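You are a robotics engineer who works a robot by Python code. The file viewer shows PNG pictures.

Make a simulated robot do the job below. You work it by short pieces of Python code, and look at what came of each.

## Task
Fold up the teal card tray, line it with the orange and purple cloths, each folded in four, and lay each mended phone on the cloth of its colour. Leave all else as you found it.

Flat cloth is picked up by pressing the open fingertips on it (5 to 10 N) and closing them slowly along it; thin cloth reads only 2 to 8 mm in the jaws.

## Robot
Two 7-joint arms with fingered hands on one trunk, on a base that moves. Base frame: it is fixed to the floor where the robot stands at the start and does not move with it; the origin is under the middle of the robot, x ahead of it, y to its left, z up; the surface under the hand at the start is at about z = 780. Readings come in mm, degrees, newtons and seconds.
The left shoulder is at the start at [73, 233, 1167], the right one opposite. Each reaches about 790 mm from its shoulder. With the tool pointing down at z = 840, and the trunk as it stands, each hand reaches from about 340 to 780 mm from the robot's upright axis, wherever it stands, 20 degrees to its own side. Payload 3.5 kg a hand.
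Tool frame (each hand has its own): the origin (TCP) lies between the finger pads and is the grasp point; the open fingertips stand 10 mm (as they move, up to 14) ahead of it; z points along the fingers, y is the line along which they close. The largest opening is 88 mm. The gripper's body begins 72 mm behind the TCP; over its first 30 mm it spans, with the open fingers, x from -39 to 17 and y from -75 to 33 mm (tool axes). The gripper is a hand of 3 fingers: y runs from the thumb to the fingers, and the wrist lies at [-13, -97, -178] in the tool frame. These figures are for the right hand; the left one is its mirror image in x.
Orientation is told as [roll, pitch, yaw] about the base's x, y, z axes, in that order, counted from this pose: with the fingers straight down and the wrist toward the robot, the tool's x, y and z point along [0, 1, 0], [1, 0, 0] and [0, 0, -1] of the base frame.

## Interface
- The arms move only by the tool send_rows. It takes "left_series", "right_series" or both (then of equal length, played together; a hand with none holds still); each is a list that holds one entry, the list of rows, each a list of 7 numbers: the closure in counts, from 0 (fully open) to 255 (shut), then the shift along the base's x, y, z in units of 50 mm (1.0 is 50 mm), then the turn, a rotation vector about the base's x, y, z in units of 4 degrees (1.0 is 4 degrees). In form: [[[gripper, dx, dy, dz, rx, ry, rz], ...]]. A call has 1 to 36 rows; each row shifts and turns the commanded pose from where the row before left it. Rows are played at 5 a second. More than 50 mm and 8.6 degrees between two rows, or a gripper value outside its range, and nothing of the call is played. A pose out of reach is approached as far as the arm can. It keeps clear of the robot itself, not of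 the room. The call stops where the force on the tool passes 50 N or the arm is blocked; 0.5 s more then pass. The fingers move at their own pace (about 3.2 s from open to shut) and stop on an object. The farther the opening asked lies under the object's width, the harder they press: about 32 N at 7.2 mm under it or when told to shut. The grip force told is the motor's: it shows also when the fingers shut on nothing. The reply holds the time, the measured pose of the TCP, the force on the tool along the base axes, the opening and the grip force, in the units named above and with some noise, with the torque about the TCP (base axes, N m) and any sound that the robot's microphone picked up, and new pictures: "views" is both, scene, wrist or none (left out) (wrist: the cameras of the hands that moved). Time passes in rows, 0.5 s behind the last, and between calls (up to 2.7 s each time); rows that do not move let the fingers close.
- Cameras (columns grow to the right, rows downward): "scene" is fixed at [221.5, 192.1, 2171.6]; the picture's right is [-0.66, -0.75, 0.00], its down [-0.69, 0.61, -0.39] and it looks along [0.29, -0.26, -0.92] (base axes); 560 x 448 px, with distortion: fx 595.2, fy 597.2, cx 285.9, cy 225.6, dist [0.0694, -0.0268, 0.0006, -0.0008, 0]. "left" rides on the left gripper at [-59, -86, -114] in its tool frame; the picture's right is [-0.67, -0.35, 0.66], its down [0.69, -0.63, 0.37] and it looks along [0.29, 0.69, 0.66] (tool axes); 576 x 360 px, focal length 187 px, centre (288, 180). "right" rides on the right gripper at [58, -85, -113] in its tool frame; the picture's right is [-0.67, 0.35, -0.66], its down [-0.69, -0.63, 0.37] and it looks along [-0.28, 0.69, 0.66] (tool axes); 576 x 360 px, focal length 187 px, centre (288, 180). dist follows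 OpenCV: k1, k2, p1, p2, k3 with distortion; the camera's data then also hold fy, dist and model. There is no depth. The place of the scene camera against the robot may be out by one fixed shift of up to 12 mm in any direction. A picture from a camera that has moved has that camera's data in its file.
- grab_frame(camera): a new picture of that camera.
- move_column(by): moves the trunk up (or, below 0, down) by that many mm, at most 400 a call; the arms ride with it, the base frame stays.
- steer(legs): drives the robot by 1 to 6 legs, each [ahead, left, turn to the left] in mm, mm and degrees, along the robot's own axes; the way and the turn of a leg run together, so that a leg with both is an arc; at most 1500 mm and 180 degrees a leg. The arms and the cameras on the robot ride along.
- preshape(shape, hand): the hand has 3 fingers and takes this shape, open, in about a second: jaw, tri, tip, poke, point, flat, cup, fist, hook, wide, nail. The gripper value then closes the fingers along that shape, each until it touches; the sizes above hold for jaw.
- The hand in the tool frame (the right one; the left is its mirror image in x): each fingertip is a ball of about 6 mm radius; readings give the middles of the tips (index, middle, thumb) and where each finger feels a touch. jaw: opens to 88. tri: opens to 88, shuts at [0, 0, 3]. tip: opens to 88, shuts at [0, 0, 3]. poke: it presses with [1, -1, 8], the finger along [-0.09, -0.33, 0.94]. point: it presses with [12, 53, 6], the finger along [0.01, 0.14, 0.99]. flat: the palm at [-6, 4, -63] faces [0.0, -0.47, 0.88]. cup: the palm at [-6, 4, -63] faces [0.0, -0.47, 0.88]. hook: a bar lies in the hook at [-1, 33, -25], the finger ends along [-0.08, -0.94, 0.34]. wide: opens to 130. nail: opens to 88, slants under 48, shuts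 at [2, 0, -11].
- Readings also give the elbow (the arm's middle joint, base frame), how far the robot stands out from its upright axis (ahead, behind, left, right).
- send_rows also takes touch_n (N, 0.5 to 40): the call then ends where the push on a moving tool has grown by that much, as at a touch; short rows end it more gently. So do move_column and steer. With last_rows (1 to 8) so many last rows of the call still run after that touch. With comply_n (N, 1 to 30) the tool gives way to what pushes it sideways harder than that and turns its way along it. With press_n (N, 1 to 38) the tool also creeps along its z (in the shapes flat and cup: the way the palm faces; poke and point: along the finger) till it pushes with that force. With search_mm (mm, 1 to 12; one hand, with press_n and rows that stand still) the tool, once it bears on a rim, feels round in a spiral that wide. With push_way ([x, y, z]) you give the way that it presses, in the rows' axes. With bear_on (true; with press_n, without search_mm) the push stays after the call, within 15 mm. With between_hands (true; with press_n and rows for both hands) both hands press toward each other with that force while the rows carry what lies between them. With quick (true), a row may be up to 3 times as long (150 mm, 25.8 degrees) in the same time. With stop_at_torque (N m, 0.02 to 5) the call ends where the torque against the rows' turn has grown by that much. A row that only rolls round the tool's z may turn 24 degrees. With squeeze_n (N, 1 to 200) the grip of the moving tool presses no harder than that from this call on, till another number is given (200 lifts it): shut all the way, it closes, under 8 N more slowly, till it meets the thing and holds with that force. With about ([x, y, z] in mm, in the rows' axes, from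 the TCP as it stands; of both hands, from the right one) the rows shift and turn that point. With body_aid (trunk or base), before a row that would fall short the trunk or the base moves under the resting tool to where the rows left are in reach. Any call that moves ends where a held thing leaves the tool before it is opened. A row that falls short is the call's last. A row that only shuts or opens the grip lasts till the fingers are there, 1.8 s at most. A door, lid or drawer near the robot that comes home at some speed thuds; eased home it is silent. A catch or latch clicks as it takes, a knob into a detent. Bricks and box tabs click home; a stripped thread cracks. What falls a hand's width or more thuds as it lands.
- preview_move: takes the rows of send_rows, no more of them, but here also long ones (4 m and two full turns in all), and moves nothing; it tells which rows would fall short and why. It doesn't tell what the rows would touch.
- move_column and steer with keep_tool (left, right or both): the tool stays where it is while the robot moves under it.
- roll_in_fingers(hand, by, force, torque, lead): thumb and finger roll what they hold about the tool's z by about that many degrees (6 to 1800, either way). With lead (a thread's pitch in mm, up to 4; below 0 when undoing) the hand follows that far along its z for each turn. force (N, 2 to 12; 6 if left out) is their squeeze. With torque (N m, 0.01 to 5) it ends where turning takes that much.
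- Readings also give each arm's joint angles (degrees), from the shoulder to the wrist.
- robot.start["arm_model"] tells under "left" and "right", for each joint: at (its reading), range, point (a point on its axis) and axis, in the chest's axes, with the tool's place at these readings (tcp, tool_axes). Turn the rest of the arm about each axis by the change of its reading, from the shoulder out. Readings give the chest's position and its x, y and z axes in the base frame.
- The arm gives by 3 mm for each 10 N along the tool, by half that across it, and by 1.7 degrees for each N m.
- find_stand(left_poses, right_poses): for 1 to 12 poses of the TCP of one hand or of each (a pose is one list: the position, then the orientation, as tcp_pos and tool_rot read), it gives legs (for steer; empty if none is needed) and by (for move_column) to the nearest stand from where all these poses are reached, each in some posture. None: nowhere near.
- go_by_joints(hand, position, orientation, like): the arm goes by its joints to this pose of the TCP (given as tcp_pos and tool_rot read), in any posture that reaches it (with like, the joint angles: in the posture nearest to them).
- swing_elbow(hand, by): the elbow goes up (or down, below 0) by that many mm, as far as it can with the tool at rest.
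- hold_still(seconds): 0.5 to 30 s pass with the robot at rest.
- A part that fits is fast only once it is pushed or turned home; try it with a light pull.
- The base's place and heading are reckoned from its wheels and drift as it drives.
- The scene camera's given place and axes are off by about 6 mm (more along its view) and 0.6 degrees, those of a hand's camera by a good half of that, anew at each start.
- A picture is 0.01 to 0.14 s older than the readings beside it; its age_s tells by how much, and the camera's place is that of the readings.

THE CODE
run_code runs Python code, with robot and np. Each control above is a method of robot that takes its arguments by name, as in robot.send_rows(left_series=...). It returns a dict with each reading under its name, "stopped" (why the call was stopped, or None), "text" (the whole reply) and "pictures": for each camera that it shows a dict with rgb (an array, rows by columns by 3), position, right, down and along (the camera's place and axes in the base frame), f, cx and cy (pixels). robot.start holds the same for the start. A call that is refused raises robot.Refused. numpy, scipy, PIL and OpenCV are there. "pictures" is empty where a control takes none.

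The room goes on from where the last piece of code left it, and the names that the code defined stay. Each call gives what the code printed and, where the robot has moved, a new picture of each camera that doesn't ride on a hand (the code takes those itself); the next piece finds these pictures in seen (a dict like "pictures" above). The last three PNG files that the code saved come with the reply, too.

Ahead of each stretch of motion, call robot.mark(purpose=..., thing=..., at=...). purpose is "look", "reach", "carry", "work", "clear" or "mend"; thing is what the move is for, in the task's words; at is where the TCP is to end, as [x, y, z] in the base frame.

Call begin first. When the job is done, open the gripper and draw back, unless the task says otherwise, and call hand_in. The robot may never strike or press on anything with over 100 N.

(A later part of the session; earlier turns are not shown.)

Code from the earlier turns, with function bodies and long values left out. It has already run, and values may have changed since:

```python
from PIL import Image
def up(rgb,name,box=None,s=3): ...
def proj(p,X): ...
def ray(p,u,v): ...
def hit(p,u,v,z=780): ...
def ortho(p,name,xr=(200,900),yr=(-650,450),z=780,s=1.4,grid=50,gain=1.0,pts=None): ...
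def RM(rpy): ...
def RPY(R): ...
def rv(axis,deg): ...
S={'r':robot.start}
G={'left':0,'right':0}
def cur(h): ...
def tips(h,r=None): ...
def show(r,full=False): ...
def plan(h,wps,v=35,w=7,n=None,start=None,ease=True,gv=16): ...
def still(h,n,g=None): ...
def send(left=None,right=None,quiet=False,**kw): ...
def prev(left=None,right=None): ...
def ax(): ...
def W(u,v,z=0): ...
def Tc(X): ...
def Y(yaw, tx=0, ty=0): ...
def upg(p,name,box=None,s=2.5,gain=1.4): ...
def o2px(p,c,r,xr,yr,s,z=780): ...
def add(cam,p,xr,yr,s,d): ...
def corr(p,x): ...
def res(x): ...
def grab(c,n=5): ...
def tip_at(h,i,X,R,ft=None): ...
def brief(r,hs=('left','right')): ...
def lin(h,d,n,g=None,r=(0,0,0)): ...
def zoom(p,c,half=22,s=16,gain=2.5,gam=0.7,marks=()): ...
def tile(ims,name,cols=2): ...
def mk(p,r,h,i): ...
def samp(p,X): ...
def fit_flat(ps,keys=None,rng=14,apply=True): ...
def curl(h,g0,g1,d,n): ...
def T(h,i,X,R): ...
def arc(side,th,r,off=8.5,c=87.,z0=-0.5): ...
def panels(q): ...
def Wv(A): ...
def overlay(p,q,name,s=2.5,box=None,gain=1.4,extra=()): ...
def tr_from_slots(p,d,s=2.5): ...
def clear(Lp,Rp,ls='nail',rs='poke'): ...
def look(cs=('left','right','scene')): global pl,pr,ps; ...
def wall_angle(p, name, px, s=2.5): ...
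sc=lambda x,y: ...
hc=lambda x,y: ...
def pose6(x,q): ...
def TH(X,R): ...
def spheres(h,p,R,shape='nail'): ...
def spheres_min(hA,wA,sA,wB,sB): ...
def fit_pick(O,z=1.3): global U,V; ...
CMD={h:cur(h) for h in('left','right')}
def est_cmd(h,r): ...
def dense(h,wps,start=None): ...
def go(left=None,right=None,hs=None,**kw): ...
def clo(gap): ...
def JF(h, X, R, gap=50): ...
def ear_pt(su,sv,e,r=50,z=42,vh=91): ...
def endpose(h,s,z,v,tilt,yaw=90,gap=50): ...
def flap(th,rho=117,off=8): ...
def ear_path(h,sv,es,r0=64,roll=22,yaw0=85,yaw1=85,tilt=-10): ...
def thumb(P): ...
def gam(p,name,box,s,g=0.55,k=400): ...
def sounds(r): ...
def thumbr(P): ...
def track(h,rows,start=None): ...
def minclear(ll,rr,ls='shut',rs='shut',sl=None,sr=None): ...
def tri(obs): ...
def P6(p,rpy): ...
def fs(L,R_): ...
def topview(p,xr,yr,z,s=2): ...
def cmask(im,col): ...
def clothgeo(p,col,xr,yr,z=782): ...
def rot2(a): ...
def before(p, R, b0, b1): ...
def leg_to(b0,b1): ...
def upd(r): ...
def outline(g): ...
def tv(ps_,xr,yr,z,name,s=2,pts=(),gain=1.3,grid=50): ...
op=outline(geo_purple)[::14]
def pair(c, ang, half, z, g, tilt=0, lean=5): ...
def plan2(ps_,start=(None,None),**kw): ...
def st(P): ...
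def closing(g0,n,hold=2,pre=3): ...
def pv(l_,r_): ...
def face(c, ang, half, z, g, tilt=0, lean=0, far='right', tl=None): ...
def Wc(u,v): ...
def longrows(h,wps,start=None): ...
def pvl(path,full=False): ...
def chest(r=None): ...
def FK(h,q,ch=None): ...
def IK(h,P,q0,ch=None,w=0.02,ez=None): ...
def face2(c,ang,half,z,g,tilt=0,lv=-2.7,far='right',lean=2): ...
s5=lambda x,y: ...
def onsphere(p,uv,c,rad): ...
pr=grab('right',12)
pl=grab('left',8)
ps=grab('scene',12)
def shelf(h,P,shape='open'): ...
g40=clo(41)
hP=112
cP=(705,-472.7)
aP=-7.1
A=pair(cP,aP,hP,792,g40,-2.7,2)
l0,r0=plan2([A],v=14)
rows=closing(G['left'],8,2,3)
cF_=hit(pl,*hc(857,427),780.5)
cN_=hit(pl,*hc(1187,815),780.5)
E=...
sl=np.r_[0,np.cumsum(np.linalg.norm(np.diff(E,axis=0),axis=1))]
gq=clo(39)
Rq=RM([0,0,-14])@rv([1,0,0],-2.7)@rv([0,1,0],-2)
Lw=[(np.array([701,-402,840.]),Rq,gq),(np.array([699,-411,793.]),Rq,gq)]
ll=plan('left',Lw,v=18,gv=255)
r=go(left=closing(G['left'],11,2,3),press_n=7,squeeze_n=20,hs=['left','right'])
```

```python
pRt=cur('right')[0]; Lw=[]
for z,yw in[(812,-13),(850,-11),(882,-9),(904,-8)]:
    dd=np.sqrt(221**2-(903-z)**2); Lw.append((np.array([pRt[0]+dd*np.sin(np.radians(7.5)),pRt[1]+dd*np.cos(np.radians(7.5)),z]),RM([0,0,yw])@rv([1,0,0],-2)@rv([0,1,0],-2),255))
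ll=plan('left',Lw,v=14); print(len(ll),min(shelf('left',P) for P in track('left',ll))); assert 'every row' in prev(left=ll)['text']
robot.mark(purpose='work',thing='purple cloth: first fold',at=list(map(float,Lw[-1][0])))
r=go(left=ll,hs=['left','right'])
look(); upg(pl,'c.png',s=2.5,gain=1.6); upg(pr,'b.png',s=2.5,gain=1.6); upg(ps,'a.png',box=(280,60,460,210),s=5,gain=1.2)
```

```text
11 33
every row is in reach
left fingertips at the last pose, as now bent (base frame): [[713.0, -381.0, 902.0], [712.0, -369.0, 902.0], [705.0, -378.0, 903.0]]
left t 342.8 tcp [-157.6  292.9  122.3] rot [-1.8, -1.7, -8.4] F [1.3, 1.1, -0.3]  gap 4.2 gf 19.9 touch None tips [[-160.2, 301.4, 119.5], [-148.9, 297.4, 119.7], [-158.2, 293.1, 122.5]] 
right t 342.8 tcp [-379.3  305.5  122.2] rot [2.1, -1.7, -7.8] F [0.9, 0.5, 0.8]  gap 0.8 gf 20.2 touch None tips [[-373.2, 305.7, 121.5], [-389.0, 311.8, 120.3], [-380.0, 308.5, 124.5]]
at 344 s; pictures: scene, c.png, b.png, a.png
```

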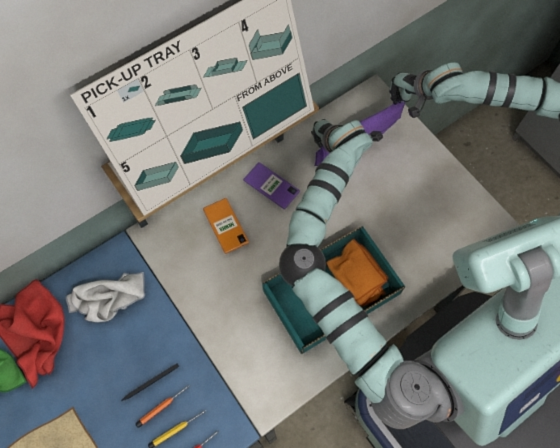

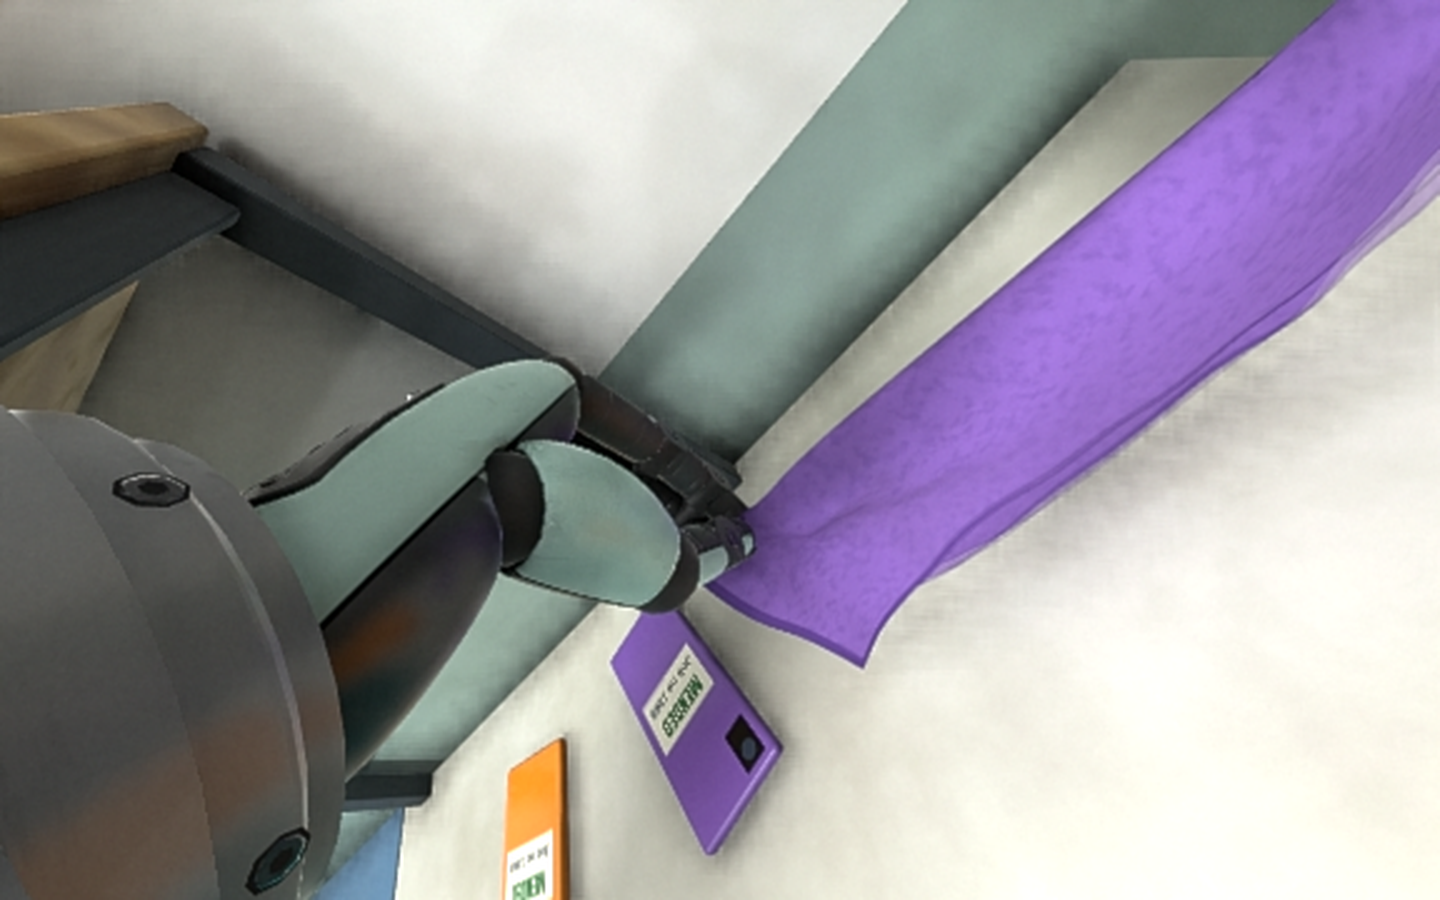

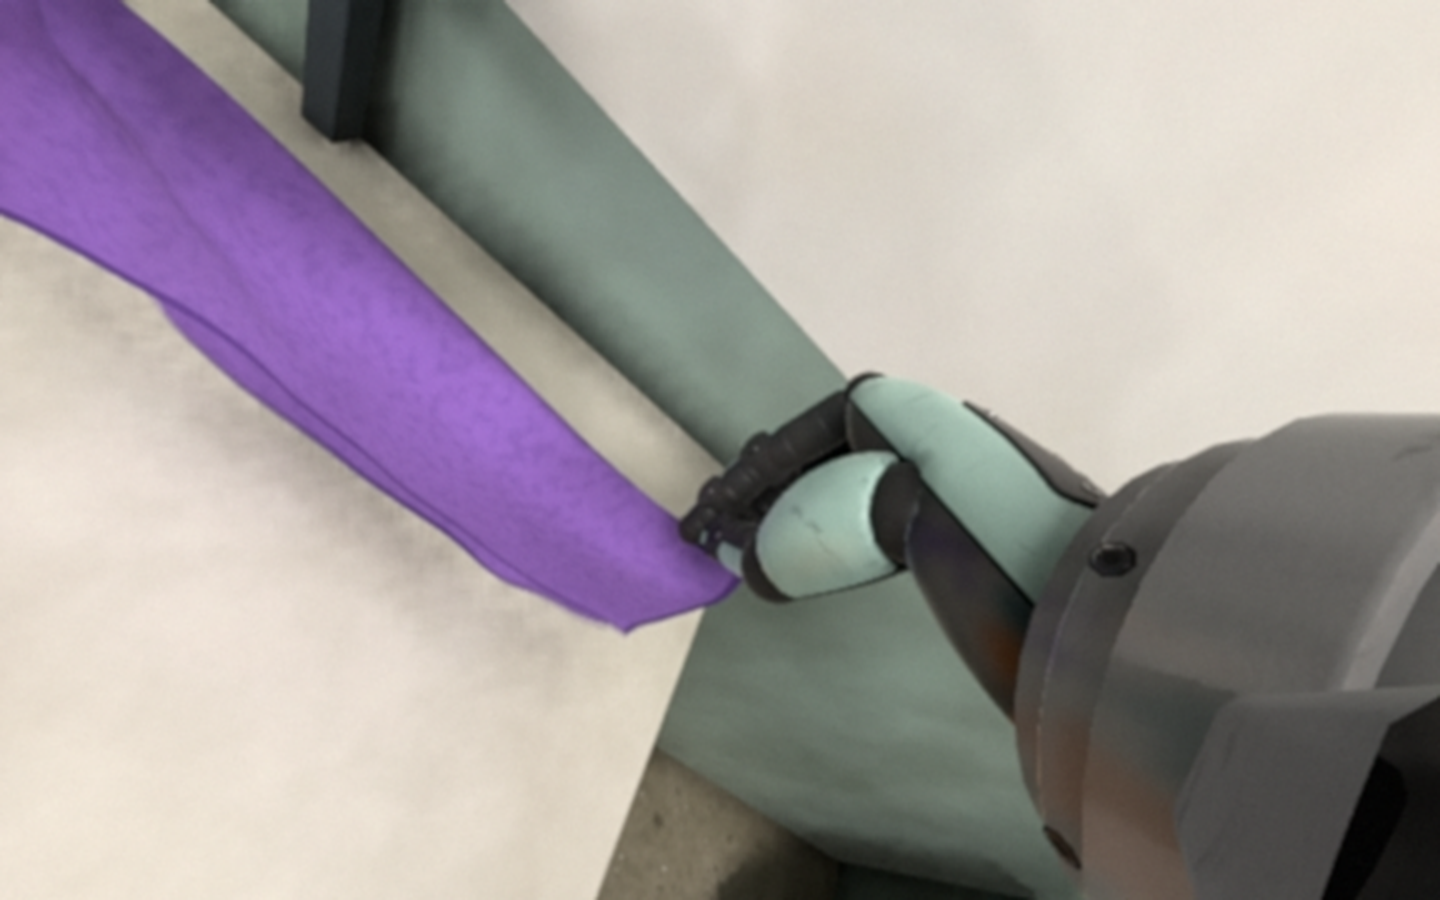

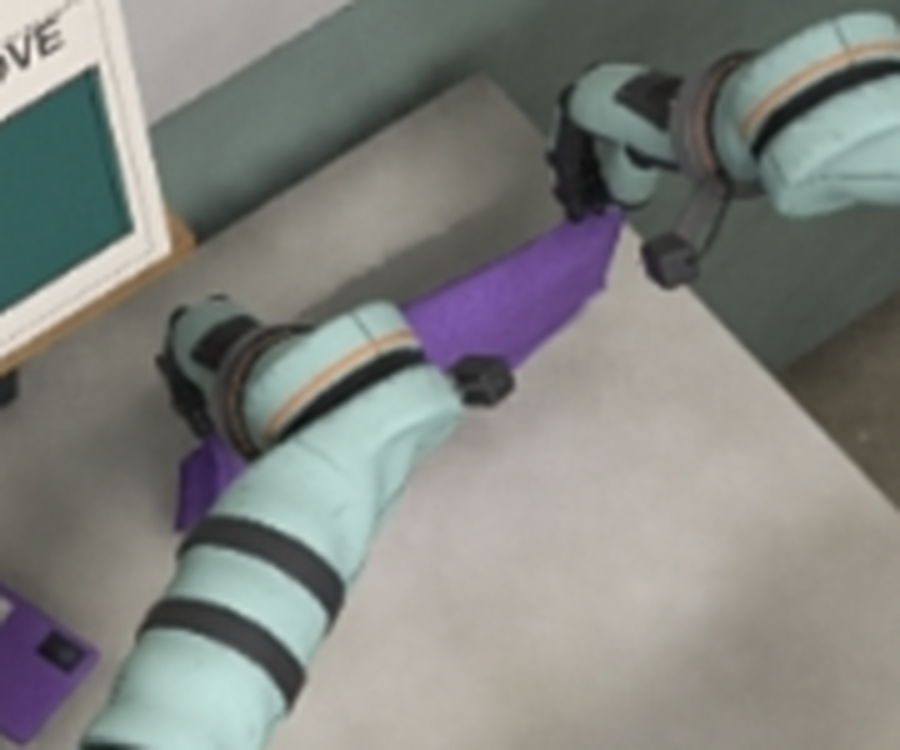

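```python
import inspect
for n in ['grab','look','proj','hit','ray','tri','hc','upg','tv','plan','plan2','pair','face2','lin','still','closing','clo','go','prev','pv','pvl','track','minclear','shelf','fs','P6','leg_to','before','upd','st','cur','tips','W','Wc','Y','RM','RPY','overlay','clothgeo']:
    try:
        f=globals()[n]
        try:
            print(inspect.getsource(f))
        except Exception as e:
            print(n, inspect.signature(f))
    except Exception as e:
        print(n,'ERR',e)
print(CMD,G)
```

```text
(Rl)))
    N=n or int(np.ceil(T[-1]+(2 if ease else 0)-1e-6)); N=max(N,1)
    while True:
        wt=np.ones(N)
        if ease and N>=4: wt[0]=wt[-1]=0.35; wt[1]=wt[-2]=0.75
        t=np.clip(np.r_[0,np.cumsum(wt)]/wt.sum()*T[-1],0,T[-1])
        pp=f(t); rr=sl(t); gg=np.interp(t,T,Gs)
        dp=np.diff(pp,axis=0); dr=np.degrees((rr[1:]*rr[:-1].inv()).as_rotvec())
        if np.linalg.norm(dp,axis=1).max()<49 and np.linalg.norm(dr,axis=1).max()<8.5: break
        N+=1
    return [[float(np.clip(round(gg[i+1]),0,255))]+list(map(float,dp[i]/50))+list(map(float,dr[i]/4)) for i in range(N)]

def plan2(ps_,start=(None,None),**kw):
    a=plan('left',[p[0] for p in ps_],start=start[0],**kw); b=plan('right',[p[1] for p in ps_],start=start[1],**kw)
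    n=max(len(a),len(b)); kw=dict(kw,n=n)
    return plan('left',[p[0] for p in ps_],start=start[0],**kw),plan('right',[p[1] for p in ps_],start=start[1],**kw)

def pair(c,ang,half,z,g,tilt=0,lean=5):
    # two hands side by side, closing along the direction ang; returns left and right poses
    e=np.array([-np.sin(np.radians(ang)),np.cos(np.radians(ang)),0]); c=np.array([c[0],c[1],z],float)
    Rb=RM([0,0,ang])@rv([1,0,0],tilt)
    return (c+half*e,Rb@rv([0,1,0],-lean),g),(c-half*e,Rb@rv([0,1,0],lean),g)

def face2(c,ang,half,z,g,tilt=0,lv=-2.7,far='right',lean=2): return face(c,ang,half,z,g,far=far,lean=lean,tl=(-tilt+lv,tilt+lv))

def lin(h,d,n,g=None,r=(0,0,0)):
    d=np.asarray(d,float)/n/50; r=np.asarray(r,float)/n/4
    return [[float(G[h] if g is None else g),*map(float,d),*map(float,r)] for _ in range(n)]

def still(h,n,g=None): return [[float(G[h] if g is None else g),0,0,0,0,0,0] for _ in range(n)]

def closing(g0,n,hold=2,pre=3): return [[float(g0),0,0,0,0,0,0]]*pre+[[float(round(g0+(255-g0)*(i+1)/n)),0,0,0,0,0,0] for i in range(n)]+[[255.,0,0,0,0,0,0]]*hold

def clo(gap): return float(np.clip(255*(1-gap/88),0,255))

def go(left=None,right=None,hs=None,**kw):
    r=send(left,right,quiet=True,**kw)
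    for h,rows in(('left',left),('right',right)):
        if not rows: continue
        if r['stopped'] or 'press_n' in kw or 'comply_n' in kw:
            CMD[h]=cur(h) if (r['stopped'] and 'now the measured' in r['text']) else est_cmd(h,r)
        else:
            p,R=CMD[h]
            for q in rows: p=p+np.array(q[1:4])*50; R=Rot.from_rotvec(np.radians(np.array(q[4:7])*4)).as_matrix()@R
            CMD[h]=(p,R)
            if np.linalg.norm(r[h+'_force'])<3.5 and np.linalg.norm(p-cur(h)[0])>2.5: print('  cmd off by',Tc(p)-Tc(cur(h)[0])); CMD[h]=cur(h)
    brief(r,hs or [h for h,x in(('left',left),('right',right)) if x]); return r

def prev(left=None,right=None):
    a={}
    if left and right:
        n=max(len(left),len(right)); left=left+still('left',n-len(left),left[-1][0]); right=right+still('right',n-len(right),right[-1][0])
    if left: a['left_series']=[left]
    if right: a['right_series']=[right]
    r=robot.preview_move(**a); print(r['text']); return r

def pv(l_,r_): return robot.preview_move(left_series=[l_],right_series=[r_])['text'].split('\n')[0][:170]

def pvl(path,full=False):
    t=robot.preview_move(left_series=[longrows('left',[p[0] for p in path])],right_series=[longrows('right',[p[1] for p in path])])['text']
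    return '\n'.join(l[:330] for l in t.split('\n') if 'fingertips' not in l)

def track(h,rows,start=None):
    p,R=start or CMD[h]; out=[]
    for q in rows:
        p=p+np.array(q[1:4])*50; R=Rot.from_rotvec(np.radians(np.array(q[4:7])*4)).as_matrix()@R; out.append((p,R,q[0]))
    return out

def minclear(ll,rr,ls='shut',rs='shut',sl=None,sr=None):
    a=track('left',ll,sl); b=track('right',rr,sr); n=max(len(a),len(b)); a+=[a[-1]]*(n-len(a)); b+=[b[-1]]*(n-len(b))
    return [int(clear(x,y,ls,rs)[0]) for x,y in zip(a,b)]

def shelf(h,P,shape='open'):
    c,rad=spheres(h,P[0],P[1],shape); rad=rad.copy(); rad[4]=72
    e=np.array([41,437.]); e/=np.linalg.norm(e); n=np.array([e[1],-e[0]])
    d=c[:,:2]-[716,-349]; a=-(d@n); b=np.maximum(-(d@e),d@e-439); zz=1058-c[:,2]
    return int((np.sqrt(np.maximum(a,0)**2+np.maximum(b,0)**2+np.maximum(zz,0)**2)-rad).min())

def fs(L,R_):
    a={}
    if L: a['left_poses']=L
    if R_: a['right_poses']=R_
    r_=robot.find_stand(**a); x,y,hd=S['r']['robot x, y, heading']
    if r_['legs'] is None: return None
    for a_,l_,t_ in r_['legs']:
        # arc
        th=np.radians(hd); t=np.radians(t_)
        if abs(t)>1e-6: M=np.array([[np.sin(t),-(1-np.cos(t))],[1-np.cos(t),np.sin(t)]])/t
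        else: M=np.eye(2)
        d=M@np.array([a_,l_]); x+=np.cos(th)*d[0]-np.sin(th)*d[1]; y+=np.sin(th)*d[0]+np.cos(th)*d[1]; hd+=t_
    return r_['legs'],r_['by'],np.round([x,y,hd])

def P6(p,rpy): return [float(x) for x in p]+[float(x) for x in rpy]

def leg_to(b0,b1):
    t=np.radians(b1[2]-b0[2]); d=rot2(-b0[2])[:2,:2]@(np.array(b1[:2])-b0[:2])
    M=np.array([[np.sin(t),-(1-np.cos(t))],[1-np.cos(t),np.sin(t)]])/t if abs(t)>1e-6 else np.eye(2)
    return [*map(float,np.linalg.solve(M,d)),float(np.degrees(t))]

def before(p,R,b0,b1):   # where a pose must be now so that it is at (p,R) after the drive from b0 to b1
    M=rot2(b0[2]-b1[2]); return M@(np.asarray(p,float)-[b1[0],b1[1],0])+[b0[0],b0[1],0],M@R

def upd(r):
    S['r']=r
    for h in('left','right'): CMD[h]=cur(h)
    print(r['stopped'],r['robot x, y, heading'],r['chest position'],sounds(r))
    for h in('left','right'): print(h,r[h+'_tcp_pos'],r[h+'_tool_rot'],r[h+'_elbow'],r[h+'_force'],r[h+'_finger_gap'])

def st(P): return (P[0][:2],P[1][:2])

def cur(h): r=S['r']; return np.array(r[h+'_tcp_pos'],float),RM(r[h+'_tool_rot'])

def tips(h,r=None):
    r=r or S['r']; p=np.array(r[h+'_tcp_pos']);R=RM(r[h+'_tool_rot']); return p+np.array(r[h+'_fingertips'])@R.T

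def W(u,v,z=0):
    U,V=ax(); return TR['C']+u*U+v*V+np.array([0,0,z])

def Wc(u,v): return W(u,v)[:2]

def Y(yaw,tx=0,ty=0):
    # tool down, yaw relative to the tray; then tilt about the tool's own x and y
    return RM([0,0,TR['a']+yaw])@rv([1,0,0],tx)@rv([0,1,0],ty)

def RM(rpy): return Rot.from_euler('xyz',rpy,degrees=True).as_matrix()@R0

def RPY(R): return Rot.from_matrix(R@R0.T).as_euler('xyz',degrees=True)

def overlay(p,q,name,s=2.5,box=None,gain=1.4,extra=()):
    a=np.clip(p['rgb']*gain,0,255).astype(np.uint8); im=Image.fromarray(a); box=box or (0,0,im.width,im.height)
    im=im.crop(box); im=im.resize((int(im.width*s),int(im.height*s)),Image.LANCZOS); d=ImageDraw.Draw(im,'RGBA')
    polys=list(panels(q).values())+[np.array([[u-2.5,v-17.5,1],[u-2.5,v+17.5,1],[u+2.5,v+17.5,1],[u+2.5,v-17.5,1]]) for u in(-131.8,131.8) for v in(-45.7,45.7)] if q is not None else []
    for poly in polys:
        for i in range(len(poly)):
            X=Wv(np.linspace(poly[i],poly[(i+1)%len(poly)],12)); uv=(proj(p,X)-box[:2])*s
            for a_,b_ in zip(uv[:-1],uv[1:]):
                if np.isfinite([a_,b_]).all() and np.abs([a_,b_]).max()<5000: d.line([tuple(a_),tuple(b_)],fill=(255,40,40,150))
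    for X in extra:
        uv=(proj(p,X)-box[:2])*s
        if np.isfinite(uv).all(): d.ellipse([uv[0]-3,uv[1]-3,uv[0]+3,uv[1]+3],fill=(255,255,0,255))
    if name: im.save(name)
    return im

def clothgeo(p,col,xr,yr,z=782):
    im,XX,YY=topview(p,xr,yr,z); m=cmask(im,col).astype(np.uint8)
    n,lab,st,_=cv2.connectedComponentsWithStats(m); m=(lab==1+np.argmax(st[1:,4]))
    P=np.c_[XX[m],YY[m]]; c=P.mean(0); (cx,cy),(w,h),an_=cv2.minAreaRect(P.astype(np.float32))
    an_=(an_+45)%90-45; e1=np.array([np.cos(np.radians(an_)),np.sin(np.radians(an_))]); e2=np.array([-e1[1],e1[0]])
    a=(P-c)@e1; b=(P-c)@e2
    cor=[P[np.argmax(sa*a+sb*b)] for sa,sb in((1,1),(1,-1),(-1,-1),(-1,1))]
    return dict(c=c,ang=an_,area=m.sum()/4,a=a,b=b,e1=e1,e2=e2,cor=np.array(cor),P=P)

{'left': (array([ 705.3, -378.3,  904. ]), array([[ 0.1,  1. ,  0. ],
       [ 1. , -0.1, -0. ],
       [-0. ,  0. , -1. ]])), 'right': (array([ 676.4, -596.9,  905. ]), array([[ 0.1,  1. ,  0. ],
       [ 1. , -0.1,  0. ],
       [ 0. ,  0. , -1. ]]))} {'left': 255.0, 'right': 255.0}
at 344 s; pictures: none, as the robot has not moved
```

```python
look()
Image.fromarray(ps['rgb']).resize((1400,1120),Image.LANCZOS).save('s.png')
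Image.fromarray(pl['rgb']).resize((1440,900),Image.LANCZOS).save('l.png')
Image.fromarray(pr['rgb']).resize((1440,900),Image.LANCZOS).save('r.png')
```

```text
Traceback (most recent call last):
  File "code148", line 2, in <module>
    Image.fromarray(ps['rgb']).resize((1400,1120),Image.LANCZOS).save('s.png')
    ~~~~~~~~~~~~~~~^^^^^^^^^^^
TypeError: Cannot handle this data type: (1, 1, 3), <f8
at 344 s; pictures: none, as the robot has not moved
```

```python
upg(ps,'s.png',None,2.5,1.2); upg(pl,'l.png',None,2.5,1.4); upg(pr,'r.png',None,2.5,1.4)
```

```text
at 344 s; pictures: s.png, l.png, r.png
```

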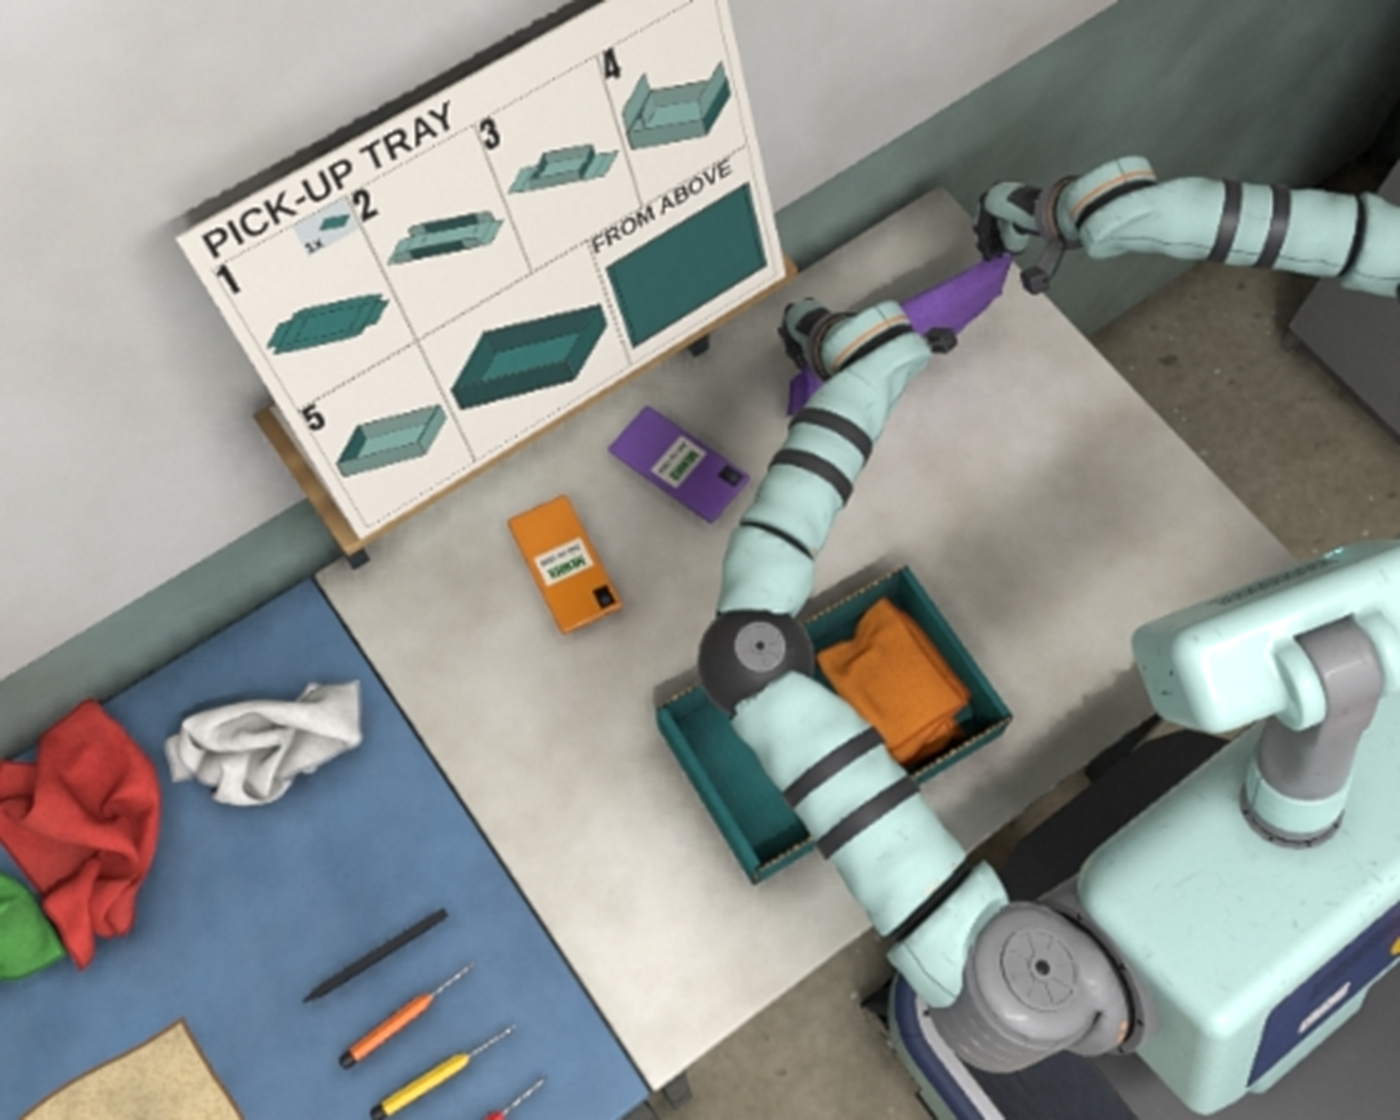

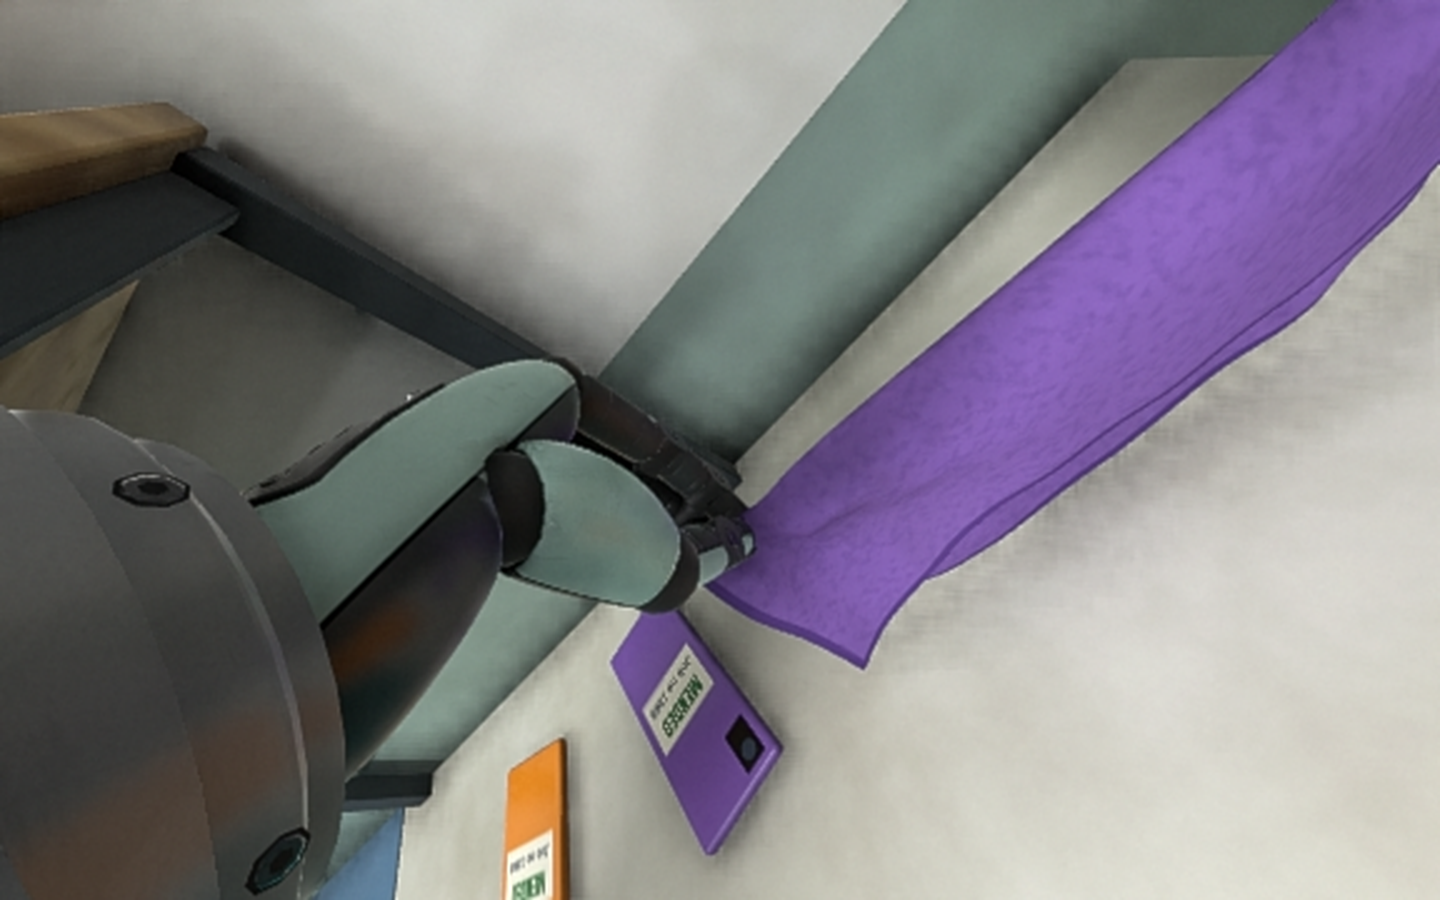

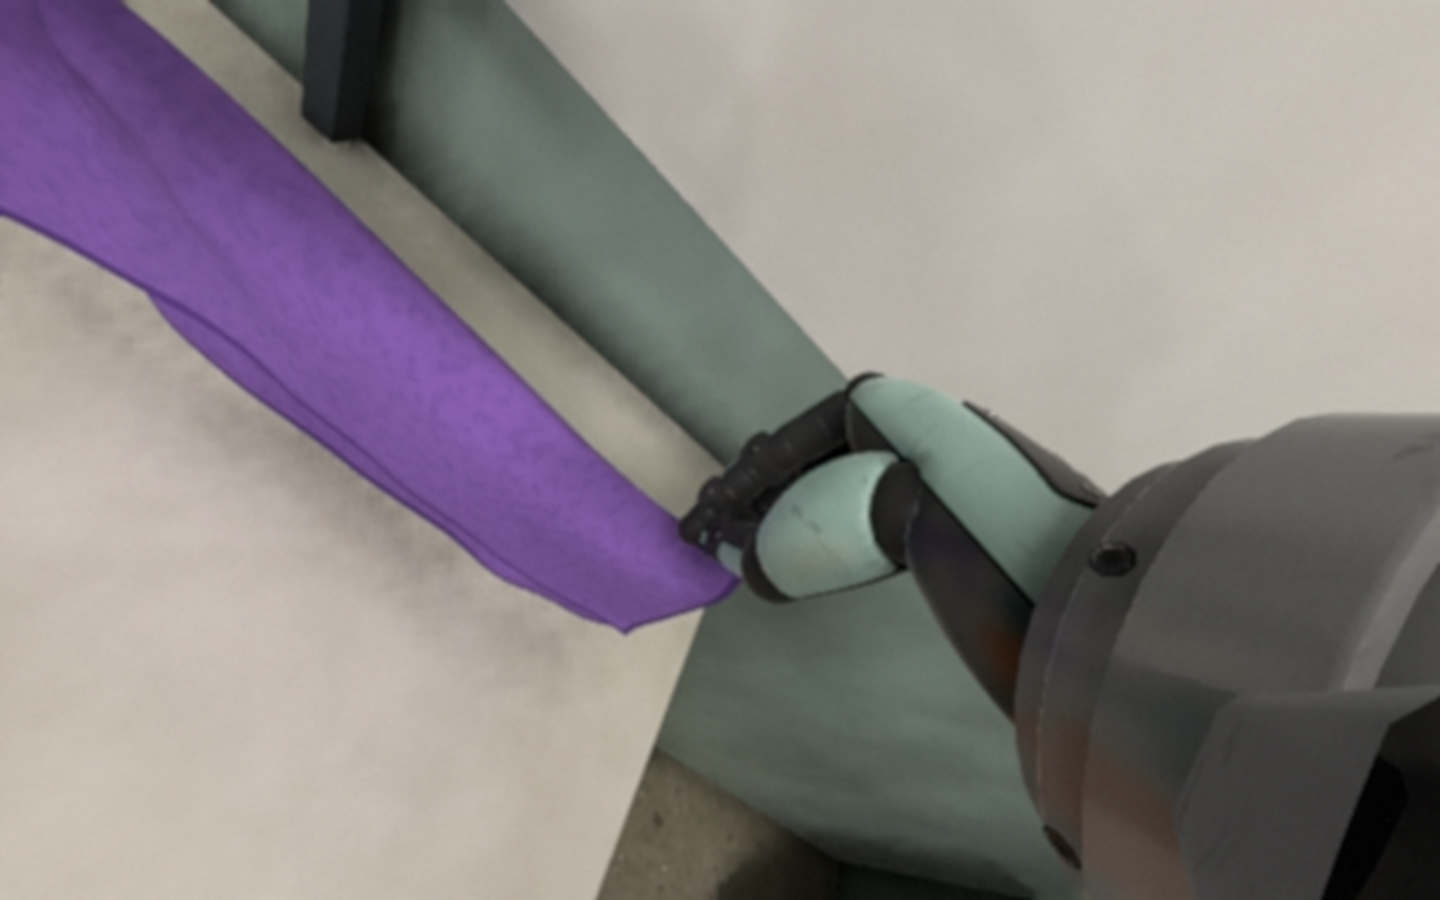

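```python
ang=-7.6; e=np.array([np.cos(np.radians(ang)),np.sin(np.radians(ang)),0]); c0=np.array([691,-487.5,903])
def onpl(p,px,off=0):
    d=ray(p,*hc(*px)); o=np.array(p['position']); t=(off-(o-c0)@e)/(d@e); return o+t*d
for off in(-15,0,10):
    print('off',off)
    print(' L near',[onpl(pl,q,off).round().tolist() for q in [(863,667),(925,578),(960,535),(1050,475),(1150,405),(1250,325),(1400,205)]])
    print(' L far',[onpl(pl,q,off).round().tolist() for q in [(1000,540),(1150,425),(1310,307),(1400,220)]])
    print(' R near',[onpl(pr,q,off).round().tolist() for q in [(0,213),(148,290),(300,395),(460,535),(626,630)]])
    print(' R far',[onpl(pr,q,off).round().tolist() for q in [(170,325),(300,428),(500,578)]])
print(tri([(pl,hc(863,667)),(ps,hc(792,413))]))
print(pl['position'],pr['position'])
```

```text
off -15
 L near [[694.0, -349.0, 787.0], [687.0, -403.0, 826.0], [684.0, -424.0, 837.0], [680.0, -459.0, 830.0], [675.0, -497.0, 825.0], [670.0, -531.0, 827.0], [664.0, -574.0, 829.0]]
 L far [[683.0, -432.0, 810.0], [675.0, -496.0, 811.0], [667.0, -552.0, 809.0], [664.0, -576.0, 821.0]]
 R near [[692.0, -367.0, 809.0], [685.0, -416.0, 830.0], [679.0, -467.0, 835.0], [669.0, -536.0, 820.0], [660.0, -608.0, 843.0]]
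 R far [[685.0, -421.0, 818.0], [678.0, -468.0, 812.0], [666.0, -560.0, 808.0]]
off 0
 L near [[711.0, -334.0, 741.0], [703.0, -399.0, 787.0], [699.0, -424.0, 801.0], [694.0, -467.0, 792.0], [688.0, -512.0, 786.0], [682.0, -553.0, 788.0], [675.0, -606.0, 791.0]]
 L far [[698.0, -435.0, 768.0], [688.0, -511.0, 769.0], [679.0, -579.0, 766.0], [675.0, -609.0, 781.0]]
 R near [[711.0, -336.0, 768.0], [703.0, -395.0, 793.0], [695.0, -456.0, 799.0], [684.0, -538.0, 781.0], [673.0, -624.0, 808.0]]
 R far [[703.0, -401.0, 778.0], [695.0, -457.0, 772.0], [680.0, -566.0, 768.0]]
off 10
 L near [[723.0, -325.0, 709.0], [713.0, -397.0, 761.0], [709.0, -425.0, 776.0], [703.0, -473.0, 767.0], [696.0, -523.0, 760.0], [690.0, -569.0, 763.0], [682.0, -627.0, 766.0]]
 L far [[708.0, -437.0, 740.0], [696.0, -522.0, 741.0], [686.0, -598.0, 738.0], [682.0, -630.0, 754.0]]
 R near [[724.0, -316.0, 741.0], [715.0, -381.0, 768.0], [706.0, -448.0, 776.0], [694.0, -539.0, 756.0], [681.0, -635.0, 785.0]]
 R far [[714.0, -388.0, 752.0], [706.0, -450.0, 745.0], [690.0, -571.0, 740.0]]
(array([ 696. , -357.6,  819.4]), [array([-9. , -9.9]), array([3. , 3.9])])
[ 611.6 -419.7 1014.3] [ 591.8 -525.8 1022. ]
at 344 s; pictures: none, as the robot has not moved
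```

```python
a1=-4.5; e1=np.array([np.cos(np.radians(a1)),np.sin(np.radians(a1))]); cE=np.array([518,-484.])
path=[pair(cE+e1*s,a,hf,z,255,t,2) for s,a,hf,z,t in [(160,-6.3,110.3,890,-2),(135,a1,110,881,-2),(95,a1,110,870,-3),(58,a1,110,858,-4),(30,a1,110,836,-6),(11,a1,110,812,-9),(0,a1,110,796,-10)]]
ll,rr=plan2(path,v=13,w=3)
print(len(ll),pv(ll,rr))
r=robot.preview_move(left_series=[ll],right_series=[rr]); print(r['text'][:1500])
print(S['r']['right joints'] if 'right joints' in S['r'] else [k for k in S['r'].keys()])
```

```text
19 every row is in reach
every row is in reach
left fingertips at the last pose, as now bent (base frame): [[535.0, -377.0, 794.0], [533.0, -364.0, 794.0], [527.0, -374.0, 795.0]]
right fingertips at the last pose, as now bent (base frame): [[511.0, -588.0, 794.0], [514.0, -604.0, 792.0], [512.0, -595.0, 797.0]]
['stopped', 'text', 't', 'left_tcp_pos', 'left_tool_rot', 'left_force', 'left_wrist_torque', 'left_finger_gap', 'left_grasp_force', 'left_shape', 'left_fingertips', 'left_joint angles', 'left_elbow', 'right_tcp_pos', 'right_tool_rot', 'right_force', 'right_wrist_torque', 'right_finger_gap', 'right_grasp_force', 'right_shape', 'right_fingertips', 'right_joint angles', 'right_elbow', "left joints allow a turn about the tool's z of", 'trunk travel left (down, up)', 'robot x, y, heading', 'stands out', 'chest position', 'chest axes', 'pictures']
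at 344 s; pictures: scene
```

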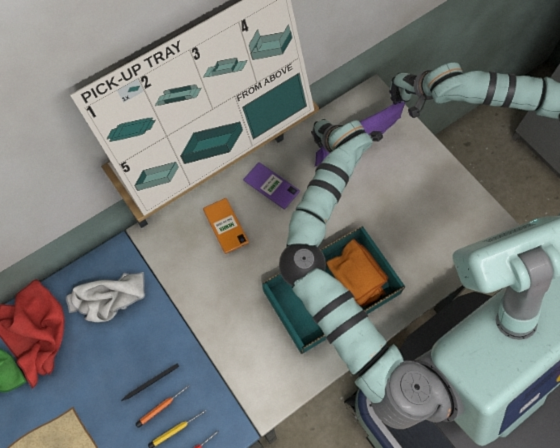

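```python
robot.mark(purpose='work',thing='purple cloth',at=[518,-484,796])
ll,rr=plan2(path[:4],v=13,w=3)
assert 'every row' in pv(ll,rr)
r=go(ll,rr)
look(); upg(pl,'l.png',None,2.5,1.4); upg(pr,'r.png',None,2.5,1.4)
```

```text
left t 346.9 tcp [-181.1  174.3   75.9] rot [-2.0, -3.6, -4.9] F [2.6, 1.9, -0.7]  gap 4.2 gf 20.0 touch None tips [[-183.3, 183.0, 73.4], [-171.4, 178.4, 74.9], [-181.7, 174.5, 76.1]] 
right t 346.9 tcp [-400.7  197.9   75.5] rot [1.9, -3.6, -4.4] F [0.4, -0.4, 0.4]  gap 0.8 gf 19.5 touch None tips [[-394.6, 197.8, 74.8], [-410.0, 204.8, 73.8], [-401.2, 200.9, 77.9]]
at 347 s; pictures: scene, l.png, r.png
```

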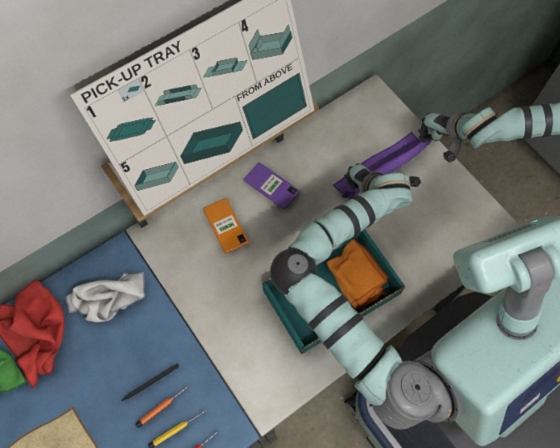

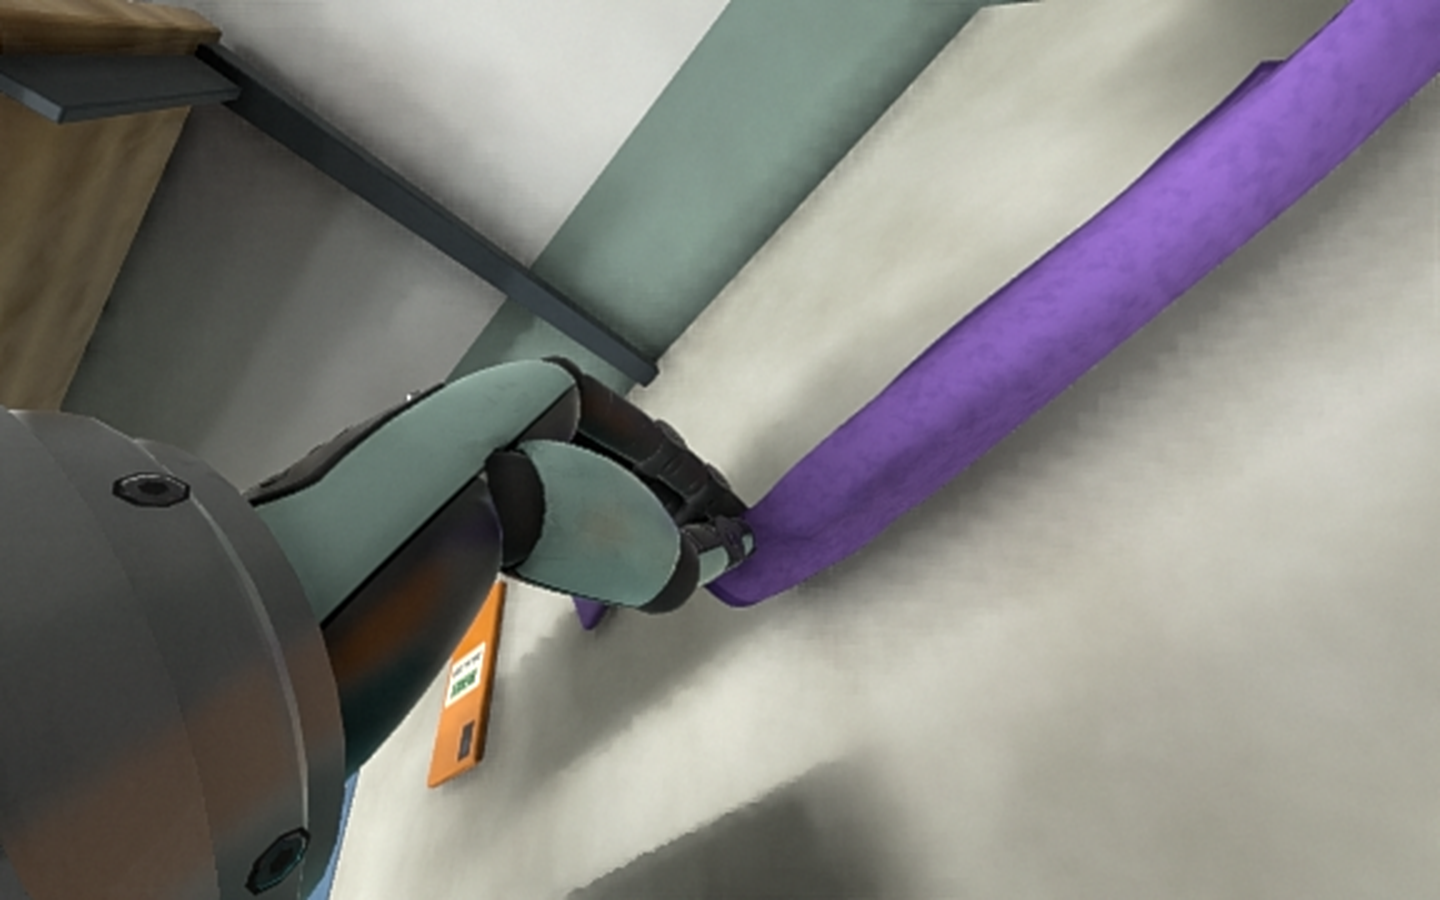

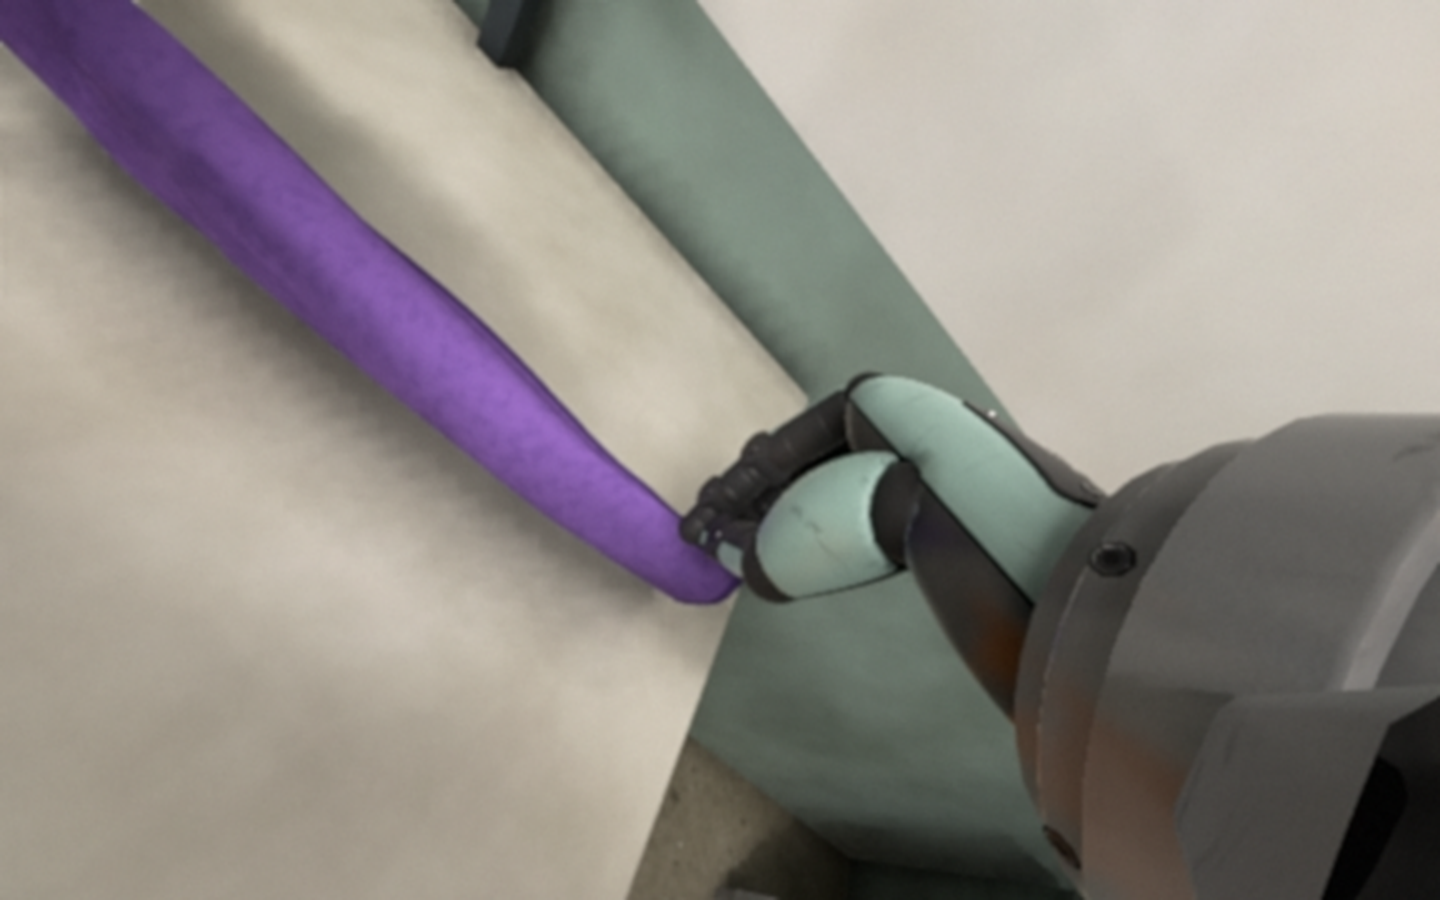

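```python
robot.mark(purpose='work',thing='purple cloth',at=[518,-484,796])
ll,rr=plan2(path[4:],v=13,w=3)
assert 'every row' in pv(ll,rr)
r=go(ll,rr)
look(); upg(pl,'l.png',None,2.5,1.4); upg(pr,'r.png',None,2.5,1.4); tv([ps],(420,720),(-680,-300),784,'t.png',s=2.5)
```

```text
left t 349.1 tcp [-186.3  116.3   14.3] rot [-1.8, -9.7, -4.6] F [2.4, 1.4, 1.7]  gap 4.0 gf 19.7 touch None tips [[-188.3, 125.3, 12.7], [-176.5, 120.5, 13.9], [-186.8, 116.5, 14.5]] 
right t 349.1 tcp [-406.4  139.7   13.8] rot [2.1, -9.8, -4.4] F [1.8, 0.0, 2.3]  gap 0.8 gf 19.9 touch None tips [[-400.4, 139.6, 13.2], [-415.8, 146.7, 12.7], [-407.0, 142.4, 16.4]]
at 349 s; pictures: scene, l.png, r.png, t.png
```

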